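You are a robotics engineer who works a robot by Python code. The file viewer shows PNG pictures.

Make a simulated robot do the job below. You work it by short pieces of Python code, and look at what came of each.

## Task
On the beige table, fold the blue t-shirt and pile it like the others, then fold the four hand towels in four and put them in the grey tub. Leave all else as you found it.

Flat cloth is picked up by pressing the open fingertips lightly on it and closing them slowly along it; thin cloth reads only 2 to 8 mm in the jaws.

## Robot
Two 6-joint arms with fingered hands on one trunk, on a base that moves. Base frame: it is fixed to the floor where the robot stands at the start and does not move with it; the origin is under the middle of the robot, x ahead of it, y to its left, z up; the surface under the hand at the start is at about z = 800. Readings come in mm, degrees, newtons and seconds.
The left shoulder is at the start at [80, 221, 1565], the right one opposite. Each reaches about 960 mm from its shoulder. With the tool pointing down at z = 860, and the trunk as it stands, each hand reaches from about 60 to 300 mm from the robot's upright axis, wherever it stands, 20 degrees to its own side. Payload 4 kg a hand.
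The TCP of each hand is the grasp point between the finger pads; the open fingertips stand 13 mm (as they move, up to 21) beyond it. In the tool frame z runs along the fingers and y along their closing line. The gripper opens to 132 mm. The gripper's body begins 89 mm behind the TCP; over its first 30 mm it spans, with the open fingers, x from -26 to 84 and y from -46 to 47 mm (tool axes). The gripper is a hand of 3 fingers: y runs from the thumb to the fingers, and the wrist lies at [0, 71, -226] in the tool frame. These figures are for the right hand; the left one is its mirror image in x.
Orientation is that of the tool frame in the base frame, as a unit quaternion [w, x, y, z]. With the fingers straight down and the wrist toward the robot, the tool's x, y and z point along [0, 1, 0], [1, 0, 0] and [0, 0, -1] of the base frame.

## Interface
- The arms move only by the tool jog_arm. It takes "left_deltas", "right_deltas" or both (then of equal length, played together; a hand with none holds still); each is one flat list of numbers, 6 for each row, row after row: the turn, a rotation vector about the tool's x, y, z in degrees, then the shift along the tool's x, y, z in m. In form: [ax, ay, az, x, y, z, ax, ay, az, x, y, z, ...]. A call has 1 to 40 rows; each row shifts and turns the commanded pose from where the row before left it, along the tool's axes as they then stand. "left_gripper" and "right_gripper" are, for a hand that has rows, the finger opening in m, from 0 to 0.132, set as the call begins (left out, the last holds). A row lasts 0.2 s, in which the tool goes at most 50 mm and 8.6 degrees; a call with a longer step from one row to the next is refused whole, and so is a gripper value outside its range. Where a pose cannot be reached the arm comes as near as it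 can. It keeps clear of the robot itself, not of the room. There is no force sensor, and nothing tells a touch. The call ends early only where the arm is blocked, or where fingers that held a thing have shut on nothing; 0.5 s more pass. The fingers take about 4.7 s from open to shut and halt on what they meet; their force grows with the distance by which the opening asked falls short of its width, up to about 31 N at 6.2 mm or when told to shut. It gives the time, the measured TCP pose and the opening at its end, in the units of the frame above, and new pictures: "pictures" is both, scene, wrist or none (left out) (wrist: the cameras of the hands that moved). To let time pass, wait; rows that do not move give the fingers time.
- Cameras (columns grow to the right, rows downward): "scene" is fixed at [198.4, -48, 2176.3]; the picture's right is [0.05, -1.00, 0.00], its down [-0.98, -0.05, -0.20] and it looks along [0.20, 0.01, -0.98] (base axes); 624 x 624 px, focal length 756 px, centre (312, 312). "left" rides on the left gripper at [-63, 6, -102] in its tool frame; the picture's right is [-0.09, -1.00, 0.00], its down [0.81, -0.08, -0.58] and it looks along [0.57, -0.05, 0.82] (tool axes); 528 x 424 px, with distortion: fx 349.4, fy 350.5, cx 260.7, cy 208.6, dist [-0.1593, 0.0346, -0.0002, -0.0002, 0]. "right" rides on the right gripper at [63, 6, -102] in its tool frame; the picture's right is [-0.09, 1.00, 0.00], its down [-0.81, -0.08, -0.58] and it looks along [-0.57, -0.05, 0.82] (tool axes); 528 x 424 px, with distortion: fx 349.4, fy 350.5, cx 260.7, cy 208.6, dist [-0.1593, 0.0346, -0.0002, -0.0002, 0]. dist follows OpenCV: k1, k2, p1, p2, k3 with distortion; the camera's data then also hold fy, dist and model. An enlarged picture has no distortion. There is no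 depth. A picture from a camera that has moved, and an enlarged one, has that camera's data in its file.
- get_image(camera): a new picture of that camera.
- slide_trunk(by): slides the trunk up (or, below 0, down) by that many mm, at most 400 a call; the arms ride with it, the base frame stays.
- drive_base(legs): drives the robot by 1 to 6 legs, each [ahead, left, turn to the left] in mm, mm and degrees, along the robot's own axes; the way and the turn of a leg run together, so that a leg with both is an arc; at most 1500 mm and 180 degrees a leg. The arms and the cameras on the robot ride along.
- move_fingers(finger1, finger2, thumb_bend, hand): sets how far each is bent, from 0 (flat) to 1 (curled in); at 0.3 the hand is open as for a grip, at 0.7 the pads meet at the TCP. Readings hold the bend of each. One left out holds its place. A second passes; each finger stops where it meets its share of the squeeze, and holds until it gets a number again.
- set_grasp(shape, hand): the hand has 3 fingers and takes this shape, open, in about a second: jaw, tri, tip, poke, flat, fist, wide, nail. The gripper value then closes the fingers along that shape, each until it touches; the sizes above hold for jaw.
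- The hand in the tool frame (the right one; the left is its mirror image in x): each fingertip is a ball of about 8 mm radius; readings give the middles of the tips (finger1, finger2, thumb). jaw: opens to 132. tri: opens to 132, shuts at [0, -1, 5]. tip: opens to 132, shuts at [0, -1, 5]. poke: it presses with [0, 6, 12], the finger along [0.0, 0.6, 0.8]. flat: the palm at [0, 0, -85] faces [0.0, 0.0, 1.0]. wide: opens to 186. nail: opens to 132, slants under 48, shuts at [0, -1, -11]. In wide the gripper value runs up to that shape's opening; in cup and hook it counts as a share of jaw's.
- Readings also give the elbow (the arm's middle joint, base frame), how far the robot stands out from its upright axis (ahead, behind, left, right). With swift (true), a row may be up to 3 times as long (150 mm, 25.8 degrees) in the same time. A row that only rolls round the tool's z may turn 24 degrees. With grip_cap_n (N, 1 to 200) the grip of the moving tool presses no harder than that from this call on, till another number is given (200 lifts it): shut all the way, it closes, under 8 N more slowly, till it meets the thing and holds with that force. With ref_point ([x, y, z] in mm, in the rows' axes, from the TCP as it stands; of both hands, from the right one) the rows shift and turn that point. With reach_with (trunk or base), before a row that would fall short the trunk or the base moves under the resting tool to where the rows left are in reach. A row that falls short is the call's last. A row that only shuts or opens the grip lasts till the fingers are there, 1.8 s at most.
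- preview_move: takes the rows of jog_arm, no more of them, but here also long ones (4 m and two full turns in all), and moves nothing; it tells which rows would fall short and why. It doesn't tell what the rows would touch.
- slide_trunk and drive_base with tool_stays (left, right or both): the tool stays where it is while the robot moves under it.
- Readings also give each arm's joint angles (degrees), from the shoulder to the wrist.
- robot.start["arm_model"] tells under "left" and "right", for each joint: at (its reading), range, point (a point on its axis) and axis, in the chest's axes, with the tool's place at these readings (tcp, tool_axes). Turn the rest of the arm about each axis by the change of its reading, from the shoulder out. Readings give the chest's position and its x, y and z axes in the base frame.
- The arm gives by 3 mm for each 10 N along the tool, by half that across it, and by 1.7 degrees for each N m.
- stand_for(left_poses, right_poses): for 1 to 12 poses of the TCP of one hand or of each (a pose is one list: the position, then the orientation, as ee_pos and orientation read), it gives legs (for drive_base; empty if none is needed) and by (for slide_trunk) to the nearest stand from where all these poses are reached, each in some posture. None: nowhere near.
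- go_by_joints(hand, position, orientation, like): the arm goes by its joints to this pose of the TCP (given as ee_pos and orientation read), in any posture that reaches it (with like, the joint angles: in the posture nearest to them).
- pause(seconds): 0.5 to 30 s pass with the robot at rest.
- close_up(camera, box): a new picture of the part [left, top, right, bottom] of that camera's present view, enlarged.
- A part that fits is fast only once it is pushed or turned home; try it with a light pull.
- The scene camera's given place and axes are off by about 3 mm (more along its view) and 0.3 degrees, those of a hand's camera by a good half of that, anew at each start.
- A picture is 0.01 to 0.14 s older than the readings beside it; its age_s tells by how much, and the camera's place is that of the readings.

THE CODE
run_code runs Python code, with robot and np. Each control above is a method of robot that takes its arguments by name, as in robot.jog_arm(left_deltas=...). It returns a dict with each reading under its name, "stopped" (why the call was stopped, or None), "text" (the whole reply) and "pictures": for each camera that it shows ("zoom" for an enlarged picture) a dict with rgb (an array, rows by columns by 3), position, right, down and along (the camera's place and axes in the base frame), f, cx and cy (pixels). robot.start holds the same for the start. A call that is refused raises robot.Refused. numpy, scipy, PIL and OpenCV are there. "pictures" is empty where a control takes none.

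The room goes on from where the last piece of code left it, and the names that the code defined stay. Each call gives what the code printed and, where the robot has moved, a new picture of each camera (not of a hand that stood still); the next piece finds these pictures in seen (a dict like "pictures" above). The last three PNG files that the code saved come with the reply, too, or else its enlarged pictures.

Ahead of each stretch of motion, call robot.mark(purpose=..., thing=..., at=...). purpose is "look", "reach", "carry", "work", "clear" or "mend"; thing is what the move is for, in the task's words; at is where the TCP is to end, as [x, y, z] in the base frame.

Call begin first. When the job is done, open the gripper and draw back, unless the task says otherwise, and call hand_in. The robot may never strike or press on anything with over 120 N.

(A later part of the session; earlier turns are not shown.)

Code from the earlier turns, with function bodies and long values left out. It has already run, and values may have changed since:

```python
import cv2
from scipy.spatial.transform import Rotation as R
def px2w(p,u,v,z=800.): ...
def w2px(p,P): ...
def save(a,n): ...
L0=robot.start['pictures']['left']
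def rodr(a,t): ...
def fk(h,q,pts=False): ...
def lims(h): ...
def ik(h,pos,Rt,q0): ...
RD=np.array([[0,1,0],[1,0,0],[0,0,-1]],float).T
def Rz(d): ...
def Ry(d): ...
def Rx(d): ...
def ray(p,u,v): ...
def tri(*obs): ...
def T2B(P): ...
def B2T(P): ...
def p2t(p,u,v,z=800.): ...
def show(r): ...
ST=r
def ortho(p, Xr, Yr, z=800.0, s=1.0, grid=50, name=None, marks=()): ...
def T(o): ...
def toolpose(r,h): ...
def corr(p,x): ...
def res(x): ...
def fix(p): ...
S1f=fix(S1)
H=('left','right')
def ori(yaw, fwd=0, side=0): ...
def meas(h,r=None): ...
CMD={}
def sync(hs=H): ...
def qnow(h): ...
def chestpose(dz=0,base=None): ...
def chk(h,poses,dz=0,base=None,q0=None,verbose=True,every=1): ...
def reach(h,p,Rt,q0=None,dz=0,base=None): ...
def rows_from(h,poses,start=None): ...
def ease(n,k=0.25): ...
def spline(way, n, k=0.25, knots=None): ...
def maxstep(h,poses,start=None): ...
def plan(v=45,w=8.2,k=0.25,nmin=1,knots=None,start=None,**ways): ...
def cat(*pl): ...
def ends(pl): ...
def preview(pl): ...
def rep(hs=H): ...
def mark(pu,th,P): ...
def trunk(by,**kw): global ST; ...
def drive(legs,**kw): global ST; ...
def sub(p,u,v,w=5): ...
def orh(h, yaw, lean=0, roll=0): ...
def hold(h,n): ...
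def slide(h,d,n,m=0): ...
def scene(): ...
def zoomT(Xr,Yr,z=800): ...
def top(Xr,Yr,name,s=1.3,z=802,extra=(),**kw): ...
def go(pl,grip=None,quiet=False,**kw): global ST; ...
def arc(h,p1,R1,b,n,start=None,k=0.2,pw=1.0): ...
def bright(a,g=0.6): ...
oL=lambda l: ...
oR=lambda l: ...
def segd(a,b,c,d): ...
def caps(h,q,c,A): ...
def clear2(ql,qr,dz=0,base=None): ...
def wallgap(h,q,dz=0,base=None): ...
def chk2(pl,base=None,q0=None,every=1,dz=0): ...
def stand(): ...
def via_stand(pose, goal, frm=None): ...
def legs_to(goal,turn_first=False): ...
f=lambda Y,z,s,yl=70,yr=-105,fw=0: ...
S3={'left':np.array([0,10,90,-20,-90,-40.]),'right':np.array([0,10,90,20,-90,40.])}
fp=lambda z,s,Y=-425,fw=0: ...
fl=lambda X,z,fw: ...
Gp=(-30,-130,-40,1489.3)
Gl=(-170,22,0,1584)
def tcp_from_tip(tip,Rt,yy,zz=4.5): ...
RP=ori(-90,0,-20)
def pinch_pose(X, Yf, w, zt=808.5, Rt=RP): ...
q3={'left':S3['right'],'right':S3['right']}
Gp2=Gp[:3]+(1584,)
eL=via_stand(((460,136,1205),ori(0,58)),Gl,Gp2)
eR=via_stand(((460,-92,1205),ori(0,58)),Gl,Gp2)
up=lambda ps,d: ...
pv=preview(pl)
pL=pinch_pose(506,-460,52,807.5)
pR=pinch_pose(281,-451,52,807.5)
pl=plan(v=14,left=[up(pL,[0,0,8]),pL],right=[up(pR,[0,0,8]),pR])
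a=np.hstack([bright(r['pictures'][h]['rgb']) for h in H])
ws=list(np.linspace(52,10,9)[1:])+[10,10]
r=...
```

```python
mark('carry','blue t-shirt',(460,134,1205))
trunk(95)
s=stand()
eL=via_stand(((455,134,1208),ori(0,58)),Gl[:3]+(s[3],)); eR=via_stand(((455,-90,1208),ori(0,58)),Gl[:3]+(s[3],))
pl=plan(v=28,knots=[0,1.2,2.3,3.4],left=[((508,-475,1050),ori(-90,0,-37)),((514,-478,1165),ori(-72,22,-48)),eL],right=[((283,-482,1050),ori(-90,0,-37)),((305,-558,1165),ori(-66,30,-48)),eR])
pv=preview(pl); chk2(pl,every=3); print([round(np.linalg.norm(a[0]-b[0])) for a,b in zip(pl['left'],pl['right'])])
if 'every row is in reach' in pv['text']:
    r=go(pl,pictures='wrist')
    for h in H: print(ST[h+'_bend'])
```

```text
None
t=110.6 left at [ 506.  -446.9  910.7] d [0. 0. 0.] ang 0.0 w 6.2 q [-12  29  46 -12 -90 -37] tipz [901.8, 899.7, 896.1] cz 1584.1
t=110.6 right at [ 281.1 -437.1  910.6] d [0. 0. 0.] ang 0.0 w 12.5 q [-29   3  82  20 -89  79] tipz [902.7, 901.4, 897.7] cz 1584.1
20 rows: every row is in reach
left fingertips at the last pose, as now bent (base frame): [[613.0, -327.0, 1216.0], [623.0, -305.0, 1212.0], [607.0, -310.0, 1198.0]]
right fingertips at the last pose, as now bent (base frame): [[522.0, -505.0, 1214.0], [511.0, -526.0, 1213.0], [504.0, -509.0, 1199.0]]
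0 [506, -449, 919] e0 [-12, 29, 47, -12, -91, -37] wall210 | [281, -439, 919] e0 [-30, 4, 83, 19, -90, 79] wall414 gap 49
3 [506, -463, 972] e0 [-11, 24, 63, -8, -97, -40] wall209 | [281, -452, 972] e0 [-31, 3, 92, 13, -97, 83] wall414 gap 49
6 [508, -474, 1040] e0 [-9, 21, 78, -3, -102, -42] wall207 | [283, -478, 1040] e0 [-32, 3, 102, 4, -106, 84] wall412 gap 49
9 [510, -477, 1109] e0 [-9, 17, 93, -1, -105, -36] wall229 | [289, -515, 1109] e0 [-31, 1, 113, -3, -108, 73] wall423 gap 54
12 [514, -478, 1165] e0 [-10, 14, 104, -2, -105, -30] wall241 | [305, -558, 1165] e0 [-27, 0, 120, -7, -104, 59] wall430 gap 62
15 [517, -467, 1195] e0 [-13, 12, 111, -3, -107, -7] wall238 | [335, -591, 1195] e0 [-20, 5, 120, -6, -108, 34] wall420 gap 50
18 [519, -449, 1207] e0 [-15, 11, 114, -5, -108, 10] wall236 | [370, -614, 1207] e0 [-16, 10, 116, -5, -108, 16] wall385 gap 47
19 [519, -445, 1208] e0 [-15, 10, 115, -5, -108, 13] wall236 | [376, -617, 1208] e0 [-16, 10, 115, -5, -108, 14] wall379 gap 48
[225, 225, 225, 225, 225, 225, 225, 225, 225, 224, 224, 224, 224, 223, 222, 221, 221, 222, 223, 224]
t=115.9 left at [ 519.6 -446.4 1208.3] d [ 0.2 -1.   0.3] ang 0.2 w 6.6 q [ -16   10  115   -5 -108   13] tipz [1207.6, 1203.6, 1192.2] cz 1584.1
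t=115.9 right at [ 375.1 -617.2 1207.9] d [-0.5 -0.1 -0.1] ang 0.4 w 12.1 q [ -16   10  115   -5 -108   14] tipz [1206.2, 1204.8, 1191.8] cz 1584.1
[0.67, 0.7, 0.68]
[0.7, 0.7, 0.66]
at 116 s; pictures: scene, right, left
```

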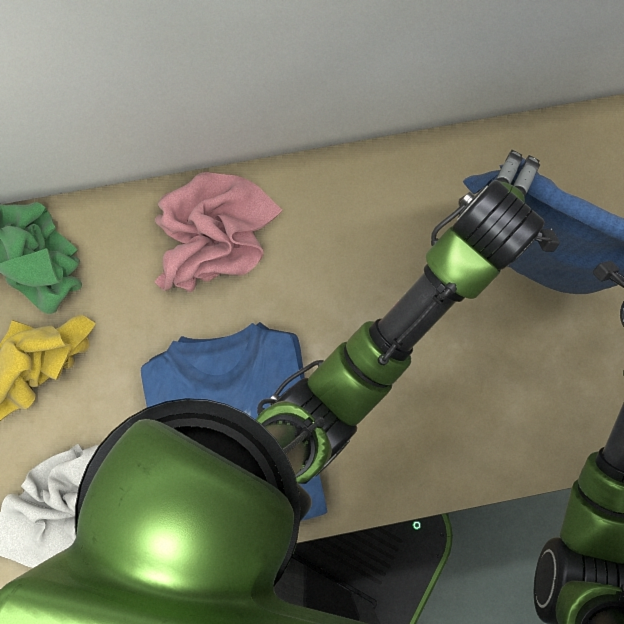

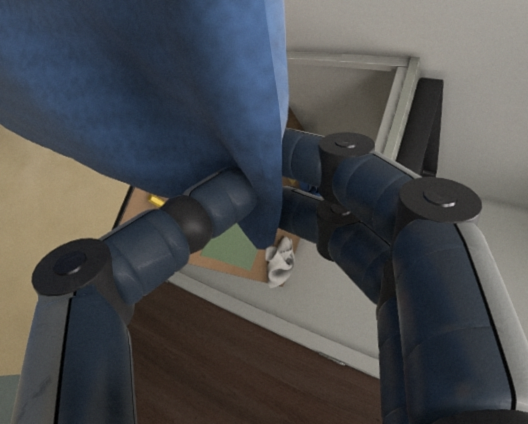

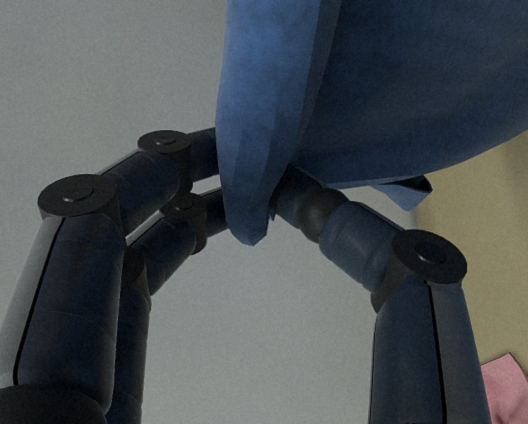

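```python
drive(legs_to(Gl))
zz=zoomT((300,750),(-250,300)); save(cv2.resize(bright(zz['rgb']),None,fx=1.5,fy=1.5,interpolation=cv2.INTER_CUBIC),'a.png')
```

```text
t 119.9 stopped None
left [ 455.6  134.3 1207.8] w 6.6 q [-15.7, 10.0, 0.0, 115.5, -5.2, -107.9, 13.1]
right [ 456.5  -89.4 1207.8] w 12.1 q [-15.9, 10.2, 0.0, 115.3, -5.3, -108.3, 13.7]
base [-169.9   17.7] 13.6 chest z 1584.1
at 120 s; pictures: scene, right, left, a.png
```

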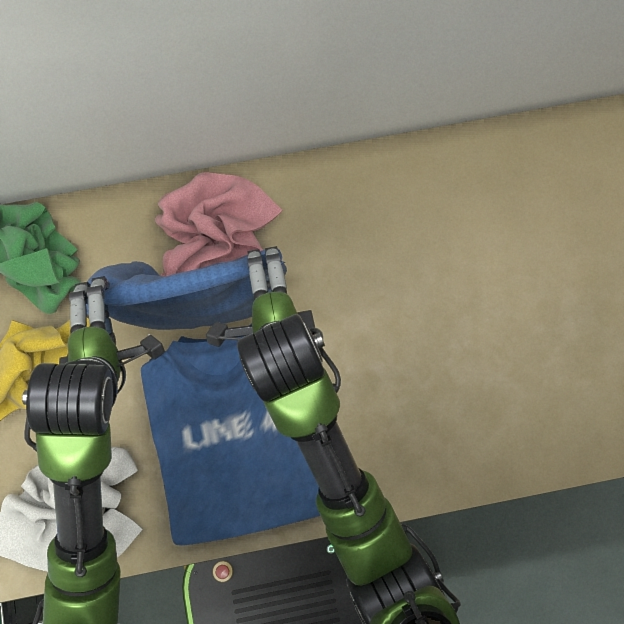

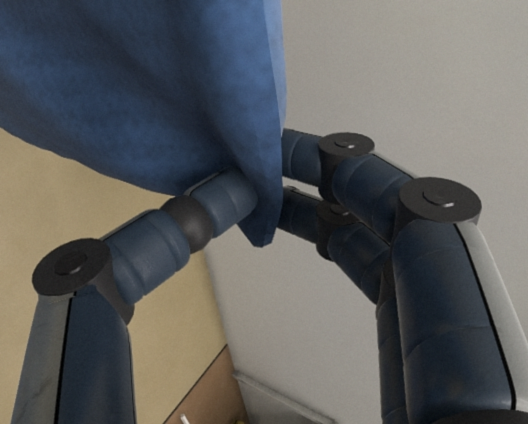

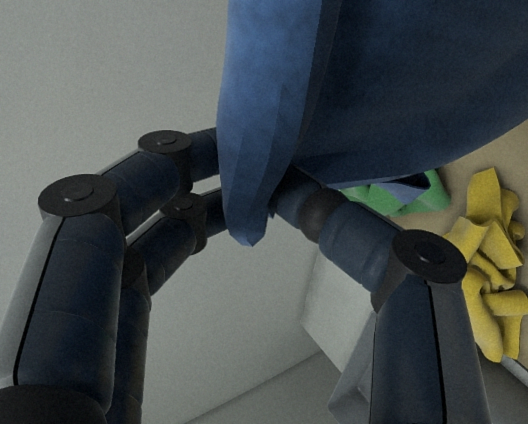

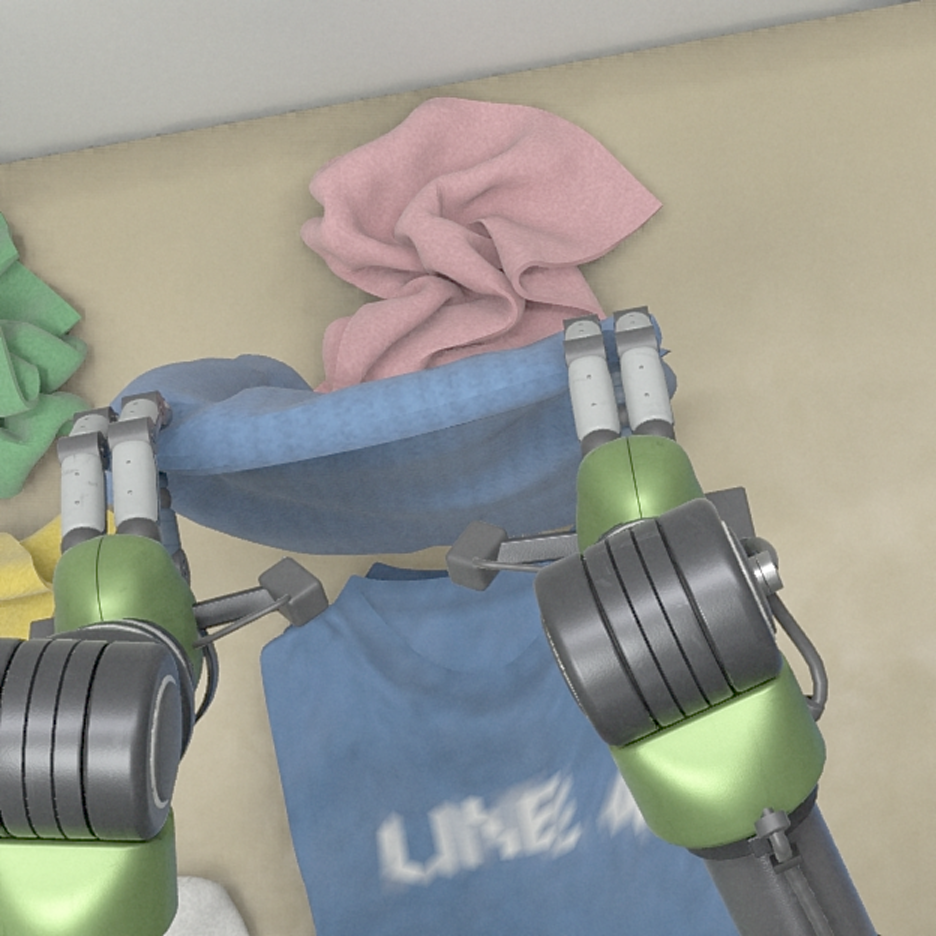

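```python
W=[(442,1145,56),(385,1088,53),(292,1005,48),(200,925,42),(130,856,35)]
LAY=plan(v=24,left=[((x,134,z),ori(0,l)) for x,z,l in W],right=[((x,-90,z),ori(0,l)) for x,z,l in W])
pv=preview(LAY); n=len(LAY['left']); k=int(n*0.56)
mark('carry','blue t-shirt',(130,134,856))
if 'every row is in reach' in pv['text']:
    r=go({h:LAY[h][:k] for h in H})
    top((50,650),(-250,300),'a.png',s=1.6,z=830)
```

```text
26 rows: every row is in reach
left fingertips at the last pose, as now bent (base frame): [[109.0, 153.0, 858.0], [101.0, 176.0, 855.0], [88.0, 160.0, 849.0]]
right fingertips at the last pose, as now bent (base frame): [[153.0, -41.0, 858.0], [160.0, -65.0, 857.0], [139.0, -57.0, 850.0]]
t=126.5 left at [ 292.8  134.7 1007.1] d [-1.2  0.7  0.3] ang 0.2 w 6.6 q [-22 -15 111  -3 -88  22] tipz [1004.4, 1000.8, 991.5] cz 1584.1
t=126.5 right at [ 293.7  -89.  1007.5] d [-0.4  1.   0.6] ang 0.2 w 12.1 q [-23 -15 111  -3 -88  23] tipz [1004.4, 1001.9, 992.3] cz 1584.1
at 127 s; pictures: scene, right, left, a.png
```

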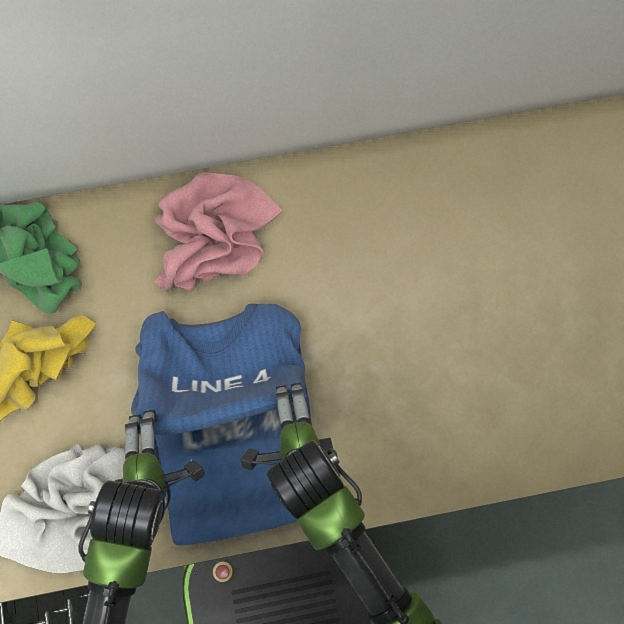

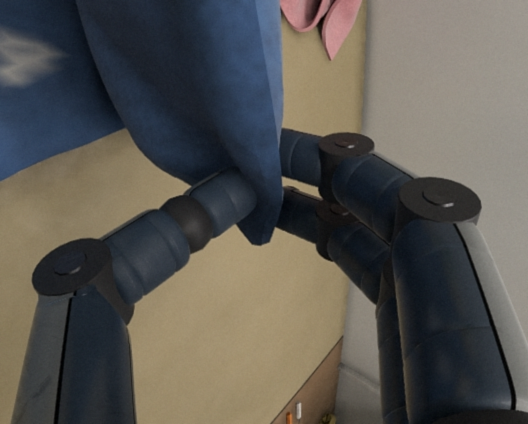

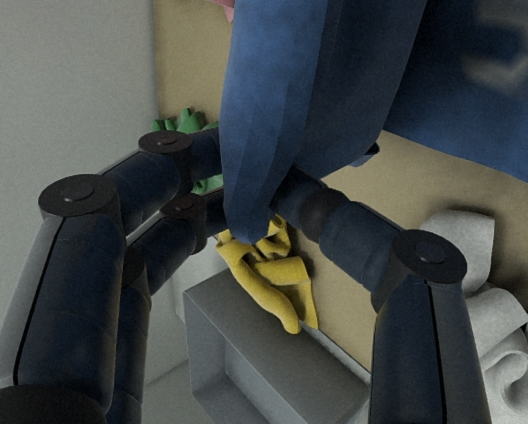

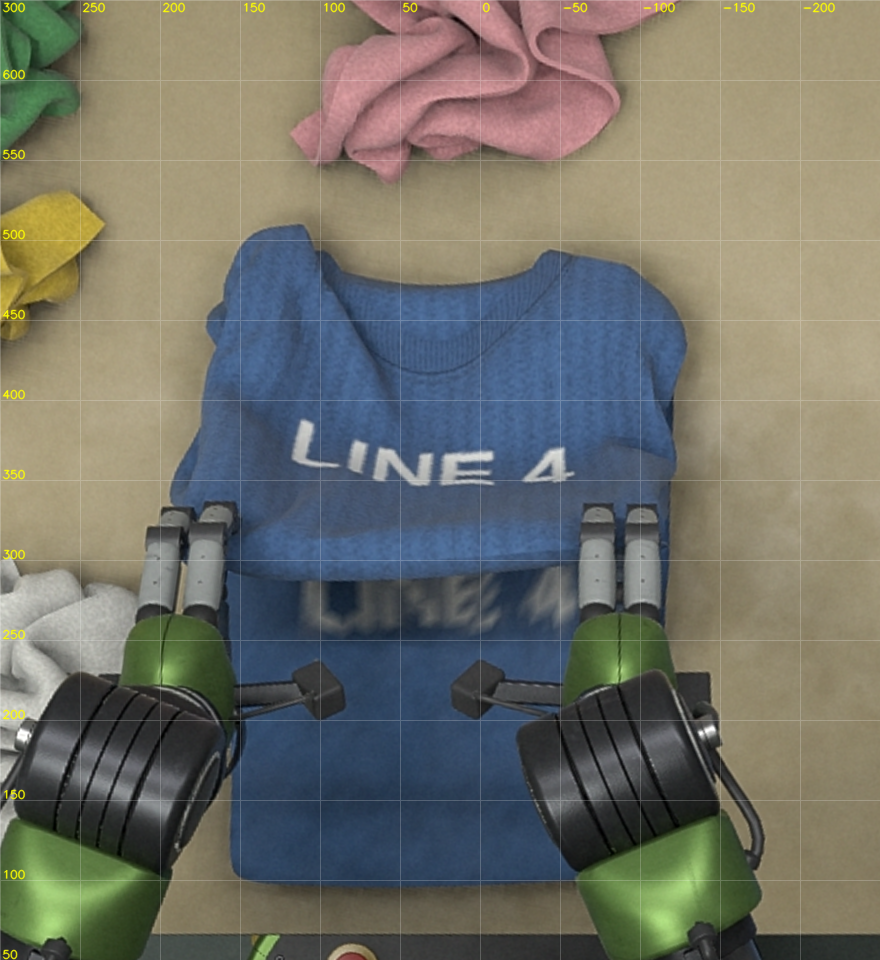

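```python
W=[(255,1000,47),(190,945,42),(130,860,35)]
pl=plan(v=20,left=[((x,134,z),ori(0,l)) for x,z,l in W],right=[((x,-90,z),ori(0,l)) for x,z,l in W])
r=go(pl,pictures='wrist')
top((30,600),(-250,300),'a.png',s=1.6,z=838);
```

```text
t=133.9 left at [128.8 135.1 860.5] d [-1.2  1.1  0.5] ang 0.5 w 6.6 q [-36 -26  98   3 -75  35] tipz [855.1, 852.6, 846.1] cz 1584.2
t=133.9 right at [129.6 -87.9 861. ] d [-0.4  2.1  1. ] ang 0.5 w 11.7 q [-38 -26  97   3 -75  37] tipz [855.9, 853.4, 847.4] cz 1584.2
at 134 s; pictures: scene, right, left, a.png
```

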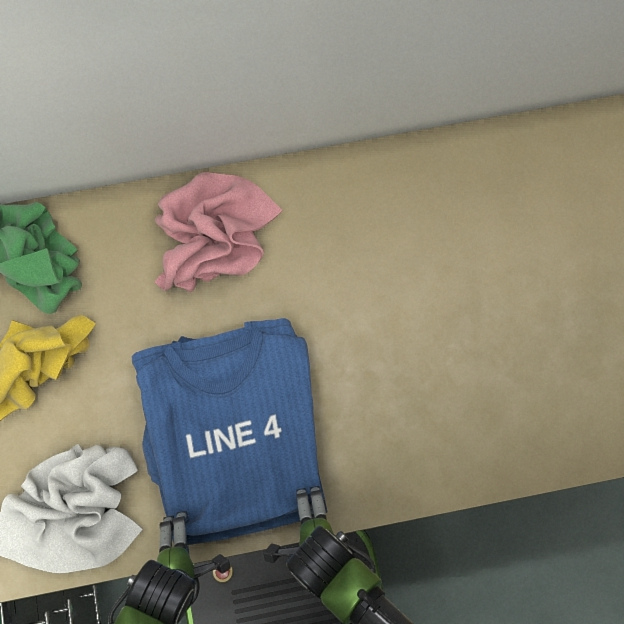

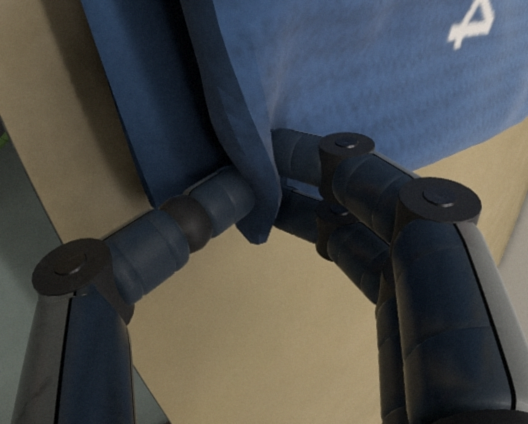

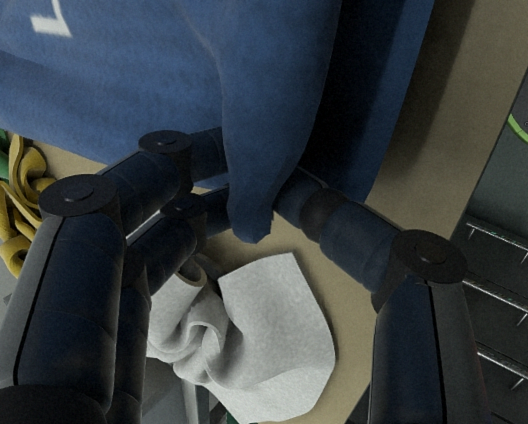

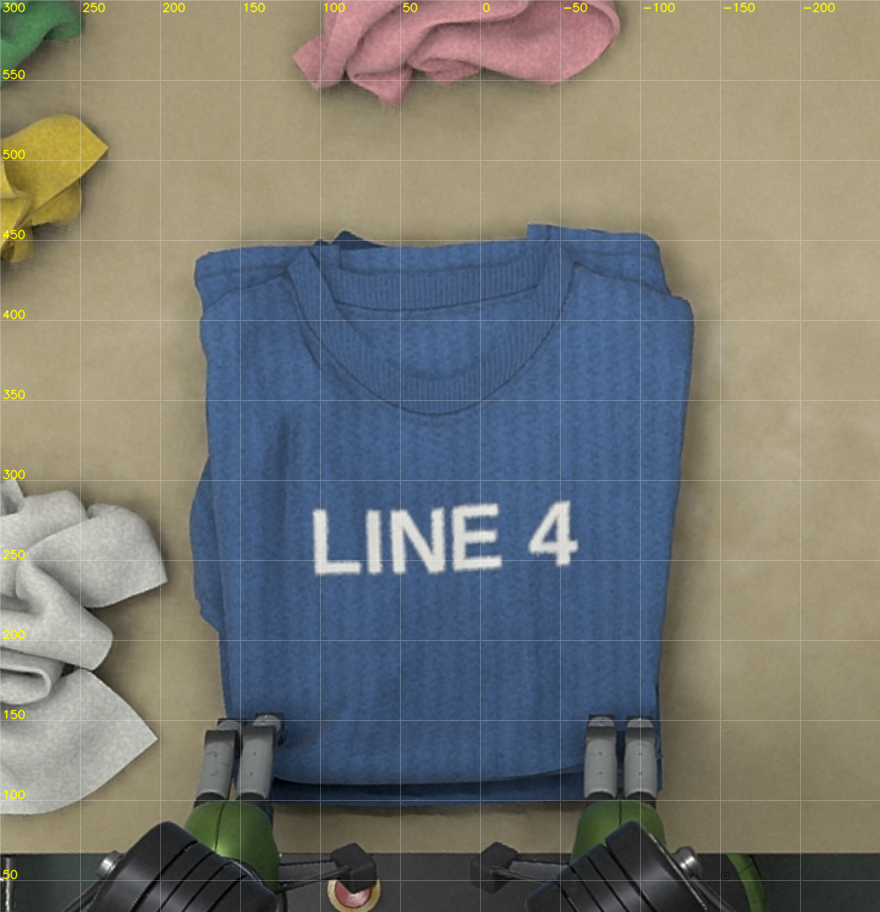

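```python
A=plan(v=6,left=[((126,134,852),ori(0,35))],right=[((126,-90,852),ori(0,35))])
r=go(A,quiet=True)
mark('clear','blue t-shirt',(90,150,940))
B={h:slide(h,[-6,0,7],5) for h in H}
C=plan(v=25,k=0.15,start=ends(B),knots=[0,1,3],left=[((85,134,872),ori(0,33)),((90,190,960),ori(0,25))],right=[((85,-90,872),ori(0,33)),((90,-150,960),ori(0,25))])
pl=cat(B,C); pv=preview(pl)
r=go(pl,grip={'left':40,'right':40},pictures='wrist')
top((30,600),(-250,300),'a.png',s=1.6,z=845);
```

```text
15 rows: every row is in reach
left fingertips at the last pose, as now bent (base frame): [[57.0, 198.0, 960.0], [48.0, 221.0, 958.0], [34.0, 205.0, 954.0]]
right fingertips at the last pose, as now bent (base frame): [[128.0, -109.0, 960.0], [134.0, -132.0, 959.0], [113.0, -125.0, 955.0]]
t=143.1 left at [ 88.6 190.8 959.7] d [-1.4  0.8 -0.3] ang 0.3 w 40.2 q [ -19  -35  121    5 -100   19] tipz [959.9, 959.9, 936.5] cz 1584.1
t=143.1 right at [  89.4 -147.8  960. ] d [-0.6  2.2  0. ] ang 0.2 w 40.2 q [ -20  -35  121    5 -100   20] tipz [959.0, 960.3, 936.2] cz 1584.1
at 143 s; pictures: scene, right, left, a.png
```

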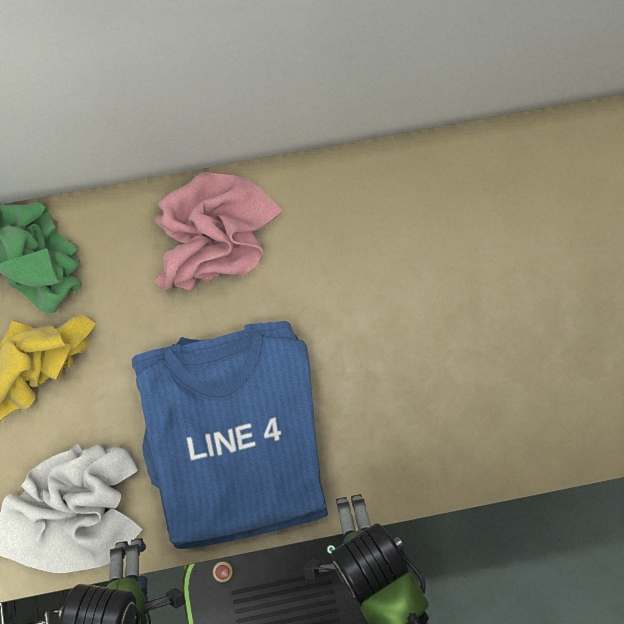

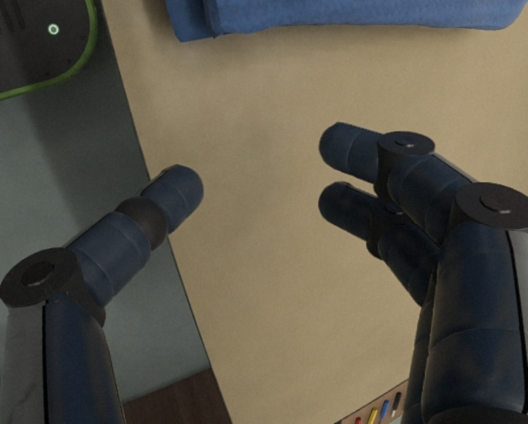

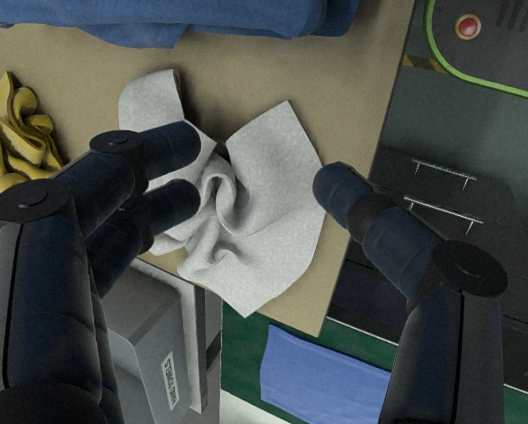

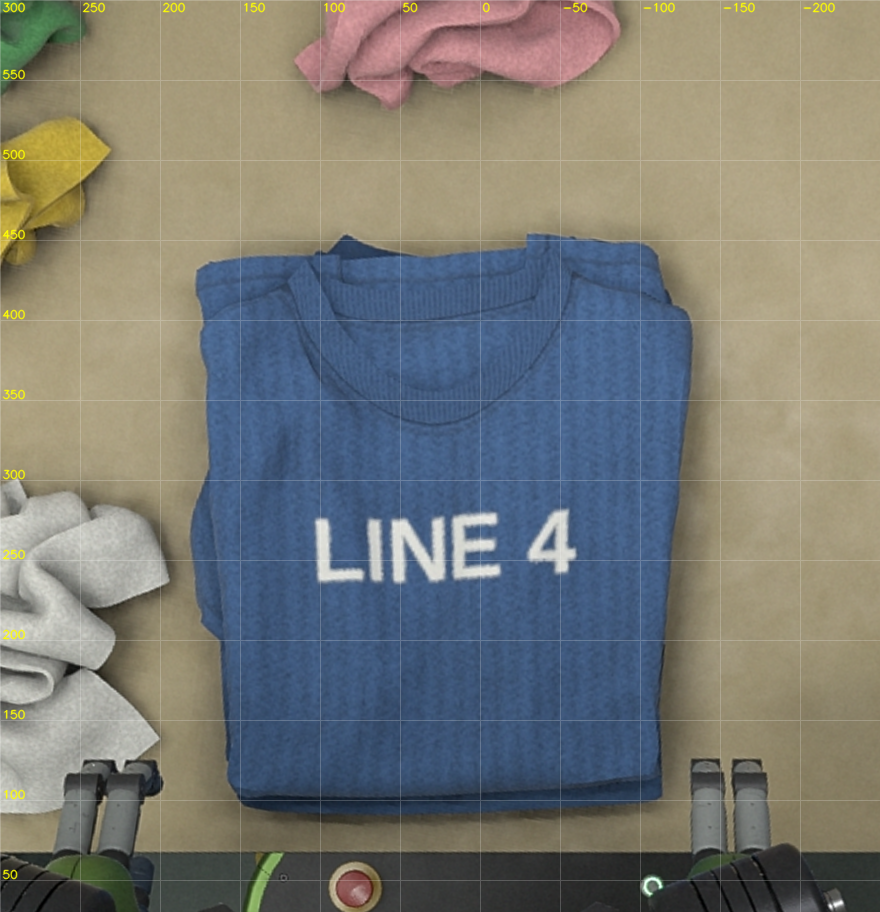

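```python
L5=seen['left']
b=robot.close_up(camera='left',box=[60,230,300,424])['pictures']['zoom']; save(cv2.resize(bright(b['rgb'],.7),None,fx=1.7,fy=1.7,interpolation=cv2.INTER_CUBIC),'a.png'); ZT5=b
b=robot.close_up(camera='left',box=[80,0,430,330])['pictures']['zoom']; save(cv2.resize(bright(b['rgb'],.8),None,fx=1.9,fy=1.9,interpolation=cv2.INTER_CUBIC),'b.png'); ZW5=b
o=ortho([L5,scene()],(-150,800),(100,900),z=800,s=1.0); save(bright(o,.7),'c.png')
```

```text
at 143 s; pictures: a.png, b.png, c.png
```

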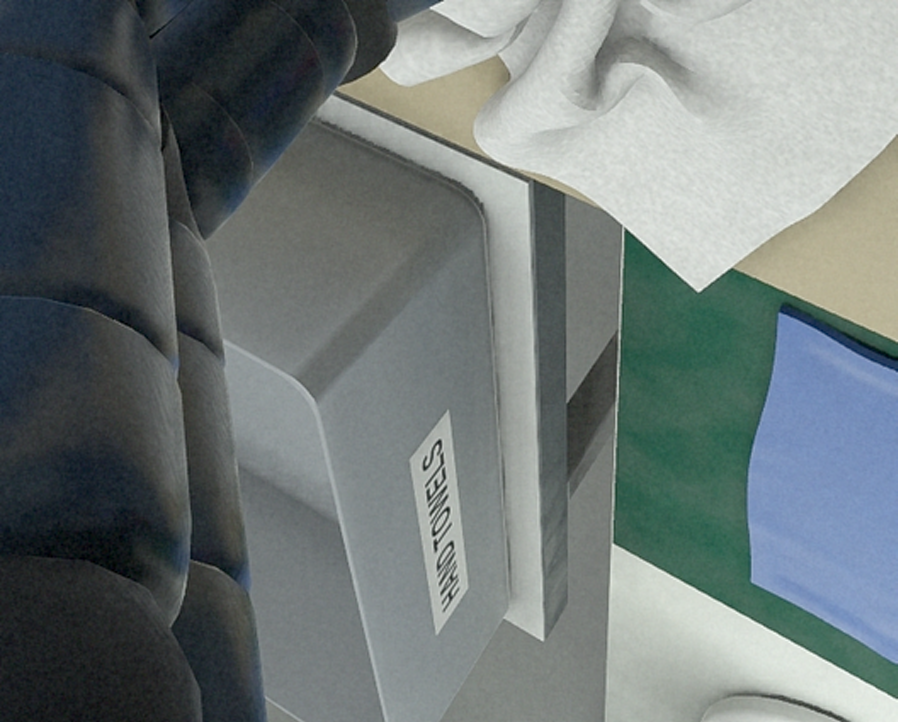

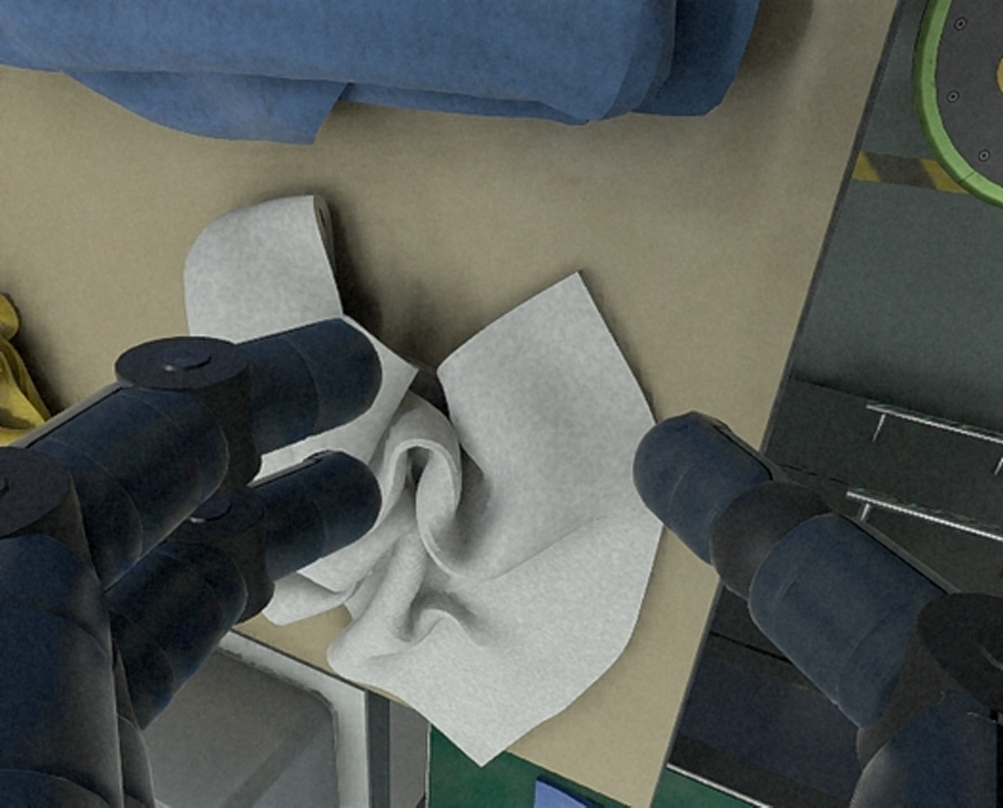

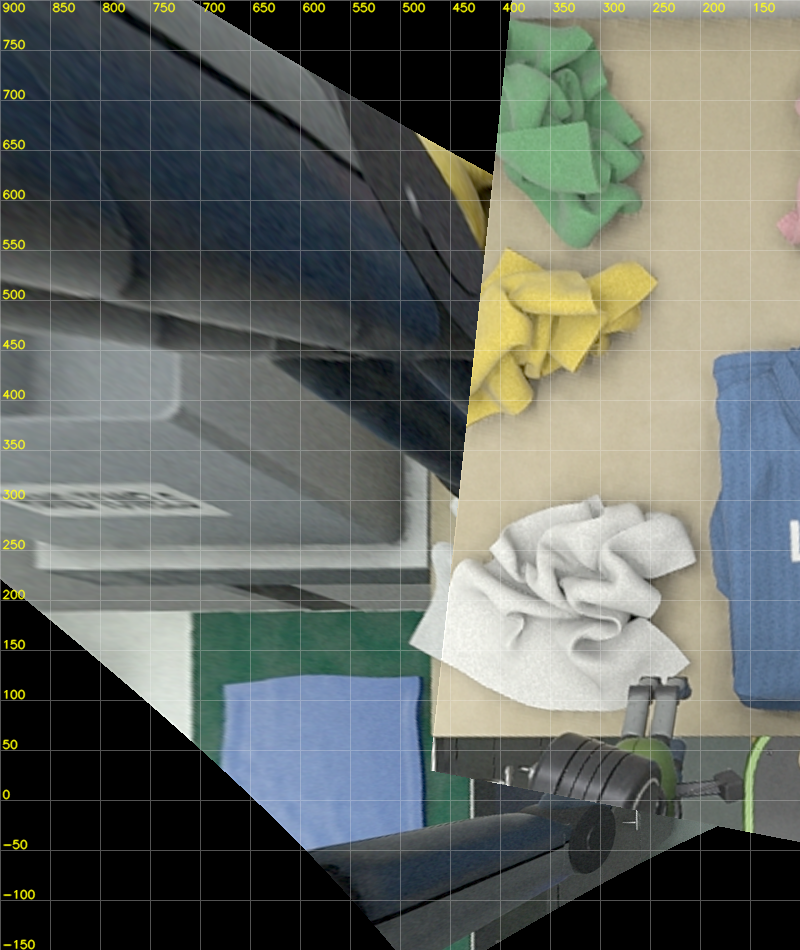

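```python
ZS=fix(robot.close_up(camera='scene',box=[0,430,156,586])['pictures']['zoom']); save(cv2.resize(ZS['rgb'],None,fx=1.5,fy=1.5,interpolation=cv2.INTER_CUBIC),'a.png')
print('cornerR',T(tri((ZW5,579/1.9,270/1.9),(S1f,142,529))))
print('cornerL',[p2t(ZW5,481/1.9,767/1.9,z).round(1) for z in (800,805,812)])
print('edge',[p2t(ZW5,u/1.9,v/1.9,805).round() for u,v in ((579,270),(655,420),(660,540),(625,650),(550,720),(481,767),(395,700),(440,372))])
print('cam',B2T(L5['position']))
for z in (790,800): print('tub base corner',z,p2t(ZT5,484/1.7,195/1.7,z).round(),p2t(ZT5,510/1.7,610/1.7,z).round(),'table corner',p2t(ZT5,530/1.7,181/1.7,z).round(),p2t(ZT5,543/1.7,640/1.7,z).round())
for z in (880,900,920,940): print('rim',z,p2t(ZT5,312/1.7,395/1.7,z).round(),p2t(ZT5,225/1.7,342/1.7,z).round(),p2t(ZT5,385/1.7,715/1.7,z).round())
for z in (800,880,900,920): print('L0',z,p2t(L0,390,318,z).round(),p2t(L0,374,420,z).round())
save(cv2.resize(bright(L0['rgb'][280:424,340:528],.6),None,fx=5,fy=5,interpolation=cv2.INTER_CUBIC),'b.png')
```

```text
cornerR (array([137.3, 209.1, 805.1]), [0.1, 0.1])
cornerL [array([155.6, 491.5, 800. ]), array([153.6, 484.4, 805. ]), array([150.7, 474.5, 812. ])]
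edge [array([137., 209., 805.]), array([101., 255., 805.]), array([ 89., 304., 805.]), array([ 92., 365., 805.]), array([120., 426., 805.]), array([154., 484., 805.]), array([209., 462., 805.]), array([189., 261., 805.])]
cam [  50.57290423  128.32284036 1055.7       ]
tub base corner 790 [262. 507. 790.] [261. 877. 790.] table corner [238. 485. 790.] [237. 891. 790.]
tub base corner 800 [254. 492. 800.] [253. 849. 800.] table corner [231. 472. 800.] [230. 862. 800.]
rim 880 [278. 541. 880.] [321. 538. 880.] [275. 831. 880.]
rim 900 [252. 494. 900.] [290. 491. 900.] [250. 751. 900.]
rim 920 [226. 447. 920.] [260. 444. 920.] [224. 671. 920.]
rim 940 [200. 400. 940.] [229. 398. 940.] [199. 591. 940.]
L0 800 [548. 500. 800.] [544. 760. 800.]
L0 880 [581. 387. 880.] [579. 552. 880.]
L0 900 [589. 359. 900.] [587. 501. 900.]
L0 920 [597. 331. 920.] [596. 449. 920.]
at 143 s; pictures: a.png, b.png
```

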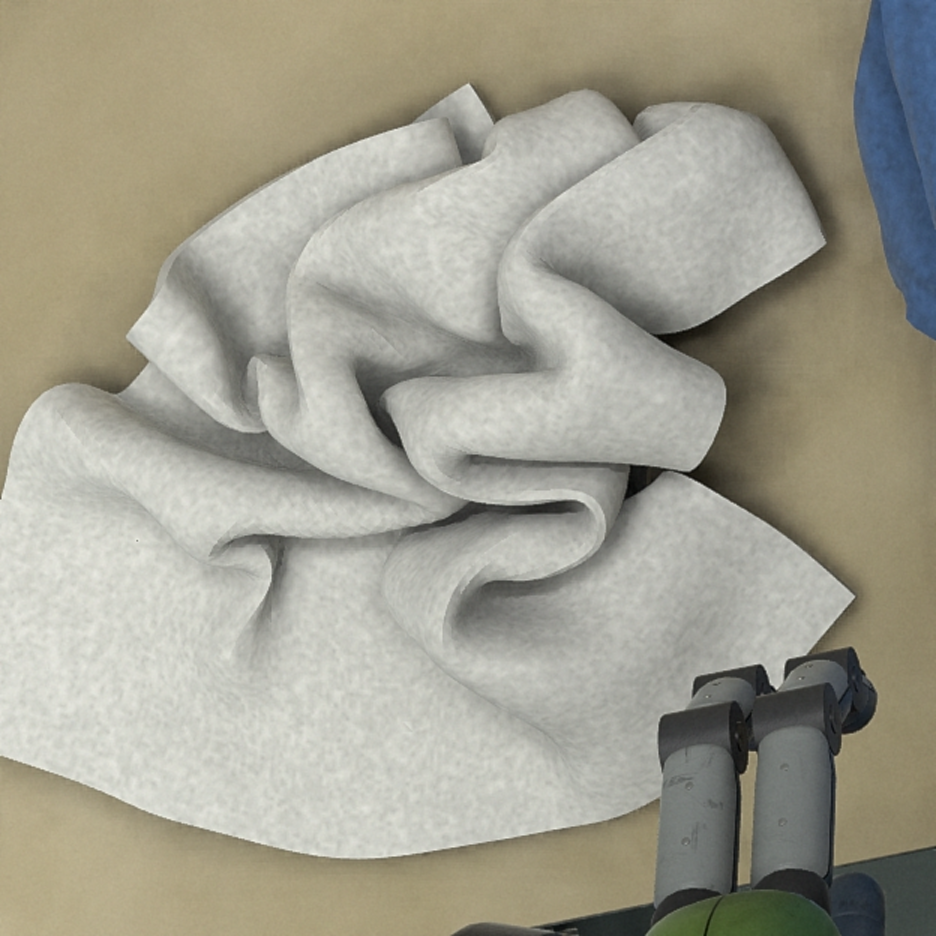

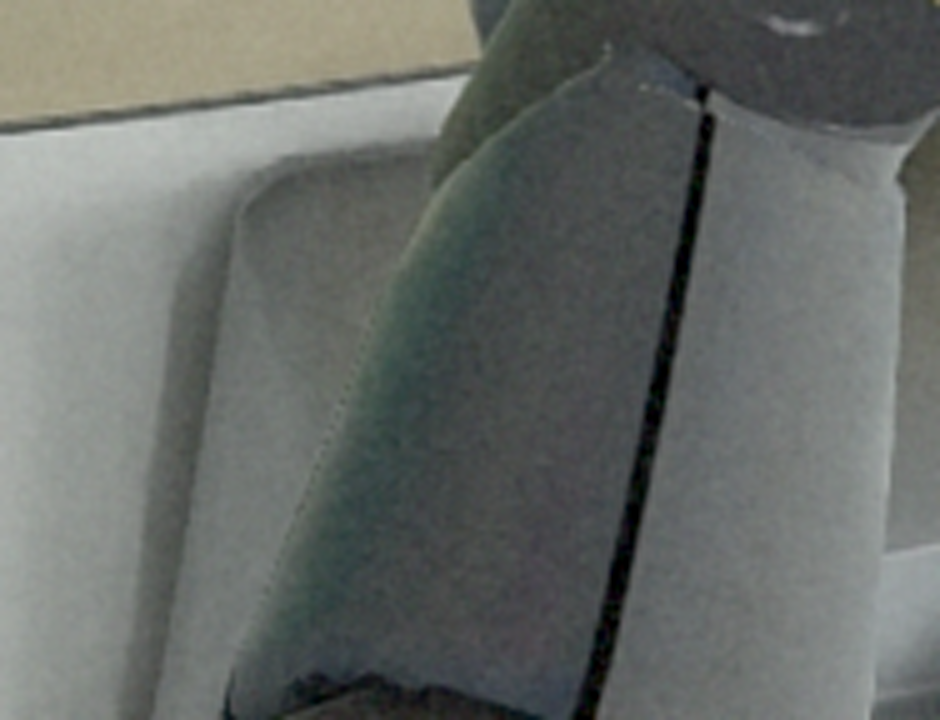

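```python
Gw=(-70,15,16,1584)
qA={'left':np.array([0,0,80,0,-100,0.]),'right':np.array([-40,0,80,0,-100,0.])}
chk2({'left':[((161,444,860),ori(-8,6)),((161,444,817),ori(-8,1)),((200,430,1000),ori(5,35)),((300,340,1200),ori(16,58)),((340,265,1370),ori(16,72))],
      'right':[((143,244,860),ori(18,6)),((143,244,817),ori(18,1)),((220,215,1000),ori(16,35)),((360,110,1200),ori(16,58)),((407,32,1370),ori(16,72))]},base=Gw,q0=qA)
```

```text
0 [161, 444, 860] e0 [19, -6, 83, -24, -101, -43] wall508 | [143, 244, 860] e0 [-59, 17, 54, 27, -93, 54] wall529 gap 15
1 [161, 444, 817] e0 [17, 0, 68, -25, -98, -38] wall488 | [143, 244, 817] e0 [-57, 26, 30, 31, -83, 43] wall509 gap 23
2 [200, 430, 1000] e0 [30, -18, 116, -1, -103, -42] wall555 | [220, 215, 1000] e0 [-63, 6, 92, 2, -109, 67] wall535 gap 41
3 [300, 340, 1200] e0 [13, -17, 142, 20, -111, -9] wall455 | [360, 110, 1200] e33 [-49, -5, 126, -26, -115, 41] wall388 gap 87
4 [340, 265, 1370] e58 [-4, 0, 147, 21, -115, 10] wall367 | [407, 32, 1370] e53 [-39, -5, 146, -41, -115, 17] wall336 gap 99
at 143 s; pictures: none, as the robot has not moved
```

```python
chk2({'left':[((180,450,1100),ori(5,48))],'right':[((200,215,1100),ori(16,50))]},base=Gw,q0=qA)
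chk2({'left':[((180,450,1100),ori(5,48)),((200,440,1250),ori(10,60)),((215,400,1380),ori(16,72))],'right':[((200,215,1100),ori(16,50)),((215,205,1250),ori(16,62)),((260,165,1380),ori(16,74))]},base=(-340,0,16,1584),q0=qA)
mark('reach','white hand towel',(161,444,850))
drive(legs_to(Gw))
pl=plan(knots=[0,2,3],left=[((150,425,900),ori(-2,12)),((160,444,850),ori(-7,4))],right=[((145,170,925),ori(16,16)),((143,243,850),ori(15,4))])
pv=preview(pl); chk2(pl,every=3)
if 'every row is in reach' in pv['text']:
    r=go(pl,grip={'left':34,'right':34},pictures='wrist')
```

```text
0 [180, 450, 1100] e0 [45, -21, 131, 9, -109, -55] wall575 | [200, 215, 1100] e20 [-74, 4, 104, -13, -115, 73] wall552 gap 5
0 [180, 450, 1100] e0 [14, 11, 99, 7, -104, -24] wall575 | [200, 215, 1100] e0 [-41, 20, 84, -15, -107, 42] wall555 gap 63
1 [200, 440, 1250] e0 [15, 16, 114, 17, -114, -15] wall555 | [215, 205, 1250] e13 [-43, 22, 101, -29, -115, 34] wall536 gap 69
2 [215, 400, 1380] e11 [12, 20, 125, 27, -115, 0] wall537 | [260, 165, 1380] e19 [-39, 26, 111, -40, -115, 20] wall489 gap 78
t 145.4 stopped None
left [130.8 253.  959.8] w 40.2 q [-18.8, -34.9, 0.0, 121.0, 4.7, -100.0, 18.7]
right [225.  -72.7 959.8] w 40.2 q [-19.7, -34.8, 0.0, 121.0, 5.1, -100.1, 20.2]
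base [-68.   21.4] 29.7 chest z 1584.1
12 rows: every row is in reach
left fingertips at the last pose, as now bent (base frame): [[82.0, 461.0, 847.0], [79.0, 485.0, 847.0], [24.0, 466.0, 844.0]]
right fingertips at the last pose, as now bent (base frame): [[102.0, 294.0, 846.0], [113.0, 273.0, 847.0], [58.0, 256.0, 844.0]]
0 [132, 269, 958] e0 [-12, -34, 120, 3, -102, 11] wall611 | [217, -54, 960] e0 [-26, -33, 120, 7, -101, 27] wall527 gap 158
3 [140, 357, 938] e0 [12, -25, 112, -8, -107, -22] wall582 | [173, 55, 951] e0 [-52, -20, 111, 15, -104, 55] wall557 gap 130
6 [148, 417, 908] e0 [20, -15, 99, -17, -106, -38] wall550 | [147, 151, 931] e0 [-60, -4, 94, 19, -104, 64] wall569 gap 71
9 [157, 441, 869] e0 [19, -7, 85, -22, -103, -41] wall515 | [143, 222, 882] e0 [-58, 10, 68, 27, -97, 59] wall536 gap 33
11 [160, 444, 850] e0 [18, -4, 78, -24, -102, -40] wall501 | [143, 243, 850] e0 [-57, 18, 51, 30, -90, 53] wall520 gap 24
t=149.2 left at [160.7 444.5 849.3] d [ 0.7  0.5 -0.7] ang 0.1 w 34.3 q [  18   -5   80  -24 -102  -40] tipz [838.0, 838.5, 835.9] cz 1584.1
t=149.2 right at [143.5 243.3 849.4] d [ 0.5  0.3 -0.6] ang 0.1 w 33.1 q [-58  17  52  30 -91  54] tipz [837.0, 838.5, 835.6] cz 1584.1
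at 149 s; pictures: scene, right, left
```

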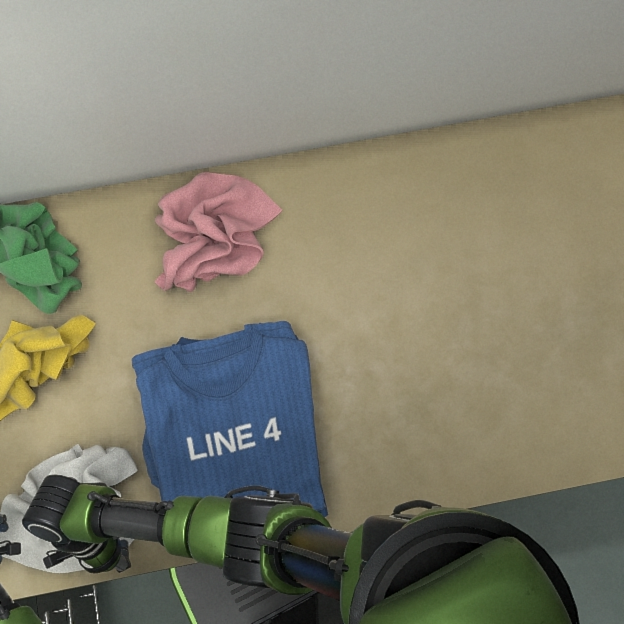

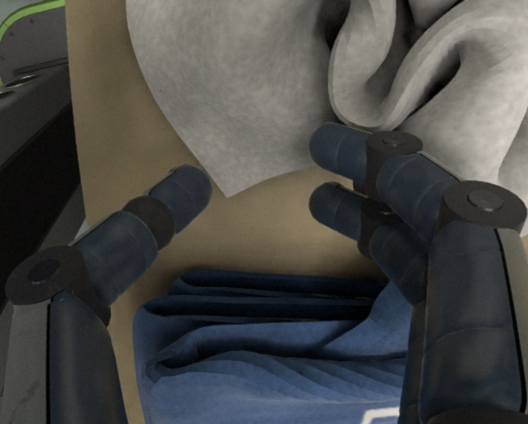

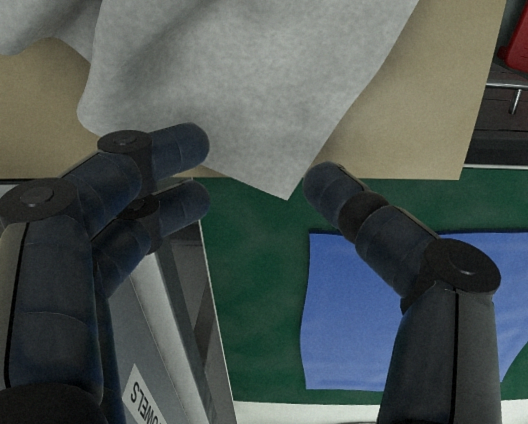

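```python
def tips(pose,w):
    p,Rt=pose; a=8+w/2; return [np.asarray(p,float)+Rt@np.array(t) for t in ([12,a,5],[-12,a,5],[0,-a-1,4])]
def drawtips(p,pose,w,g=0.75,sc=1.0,im=None):
    im=cv2.resize(bright(p['rgb'],g),None,fx=sc,fy=sc,interpolation=cv2.INTER_CUBIC) if im is None else im
    for i,t in enumerate(tips(pose,w)):
        P=T2B(t); uv=w2px(p,P)*sc; rad=8*p['f']*sc/((P-p['position'])@p['along'])
        cv2.circle(im,tuple(int(x) for x in uv),int(rad),(255,0,0) if i<2 else (0,255,0),1,cv2.LINE_AA)
        cv2.circle(im,tuple(int(x) for x in w2px(p,T2B(t-[0,0,8]))*sc),2,(255,0,0) if i<2 else (0,255,0),-1)
    return im
print(T(tri((seen['right'],226,196),(ZW5,579/1.9,270/1.9))),T(tri((seen['left'],288,199),(ZW5,481/1.9,767/1.9))))
gL=(np.array([161,446,817.]),ori(-9,0.5)); gR=(np.array([145,243,817.]),ori(17,0.5))
save(np.hstack([drawtips(seen['left'],gL,34),drawtips(seen['right'],gR,34)]),'a.png')
o=ortho([scene(),ZS,seen['left'],seen['right']],(50,260),(170,520),z=805,s=3,marks=tips(gL,34)+tips(gR,34),name='b.png')
chk2({'left':[gL],'right':[gR]})
```

```text
(array([135.8, 208.8, 806.6]), [0.9, 0.9]) (array([151.3, 475.6, 811. ]), [0.3, 0.3])
0 [161, 446, 817] e0 [16, 0, 67, -25, -98, -38] wall486 | [145, 243, 817] e0 [-56, 25, 32, 32, -84, 44] wall504 gap 27
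at 149 s; pictures: a.png, b.png
```

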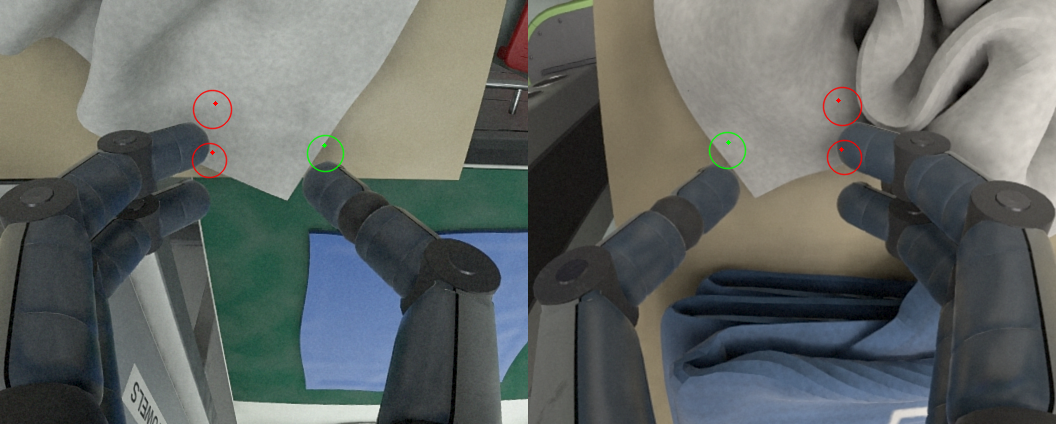

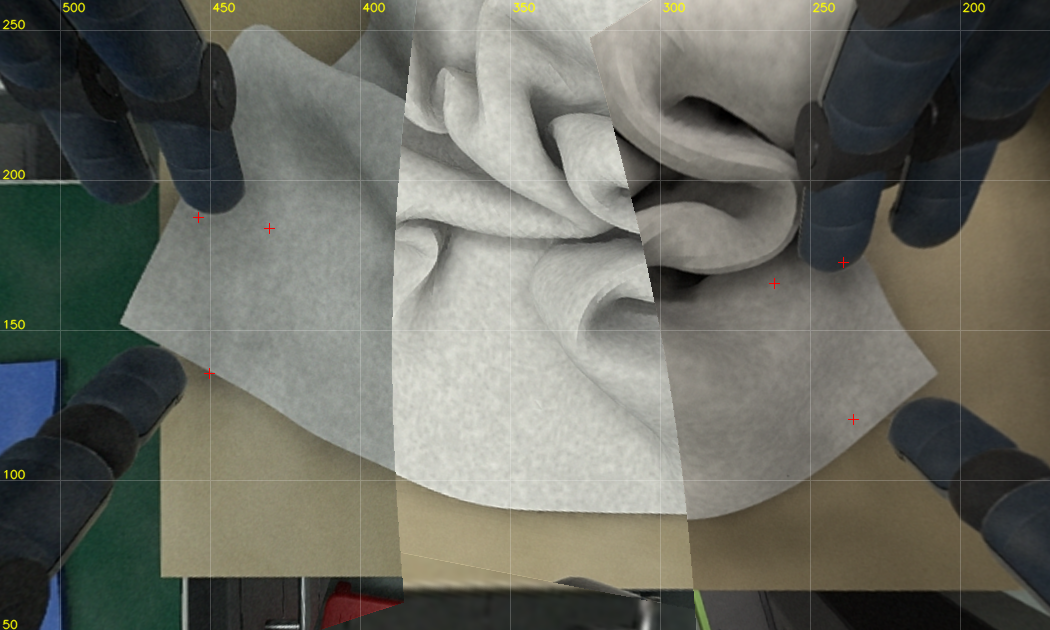

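```python
gL=(np.array([160,440,815.]),ori(-9,0.5)); gR=(np.array([141,243,815.]),ori(17,0.5))
pl=plan(v=13,left=[up(gL,[0,0,10]),gL],right=[up(gR,[0,0,10]),gR])
r=go(pl,pictures='wrist'); a=np.hstack([bright(r['pictures'][h]['rgb'],.8) for h in H])
mark('work','white hand towel',(165,440,815))
r=go({h:slide(h,CMD[h][1][:,1]*5,5,2) for h in H},grip={'left':0,'right':0},pictures='wrist')
save(np.vstack([a,np.hstack([bright(r['pictures'][h]['rgb'],.8) for h in H])]),'a.png')
for h in H: print(ST[h+'_fingertips'],ST[h+'_bend'])
```

```text
t=150.6 left at [161.1 440.2 816.5] d [1.1 0.2 1.5] ang 0.1 w 34.7 q [ 16  -1  69 -25 -98 -38] tipz [803.9, 804.2, 804.5] cz 1584.4
t=150.6 right at [142.6 245.  817.7] d [1.6 2.  2.7] ang 0.5 w 34.3 q [-56  24  34  32 -84  45] tipz [806.3, 805.3, 805.2] cz 1584.4
t=152.7 left at [166.6 440.  816.9] d [1.7 0.8 1.9] ang 0.2 w 0.0 q [ 15   0  68 -25 -99 -38] tipz [804.0, 803.9, 805.3] cz 1584.1
t=152.7 right at [148.3 247.3 817.5] d [2.5 2.9 2.5] ang 0.3 w 0.0 q [-56  25  32  32 -84  44] tipz [805.3, 803.1, 806.8] cz 1584.1
[[-11.5, 6.2, 4.9], [12.1, 4.6, 5.1], [0.3, -8.1, 3.5]] [0.71, 0.71, 0.7]
[[12.2, 14.9, 4.4], [-11.9, 4.8, 6.4], [-0.7, -1.5, 2.7]] [0.66, 0.71, 0.7]
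at 153 s; pictures: scene, right, left, a.png
```

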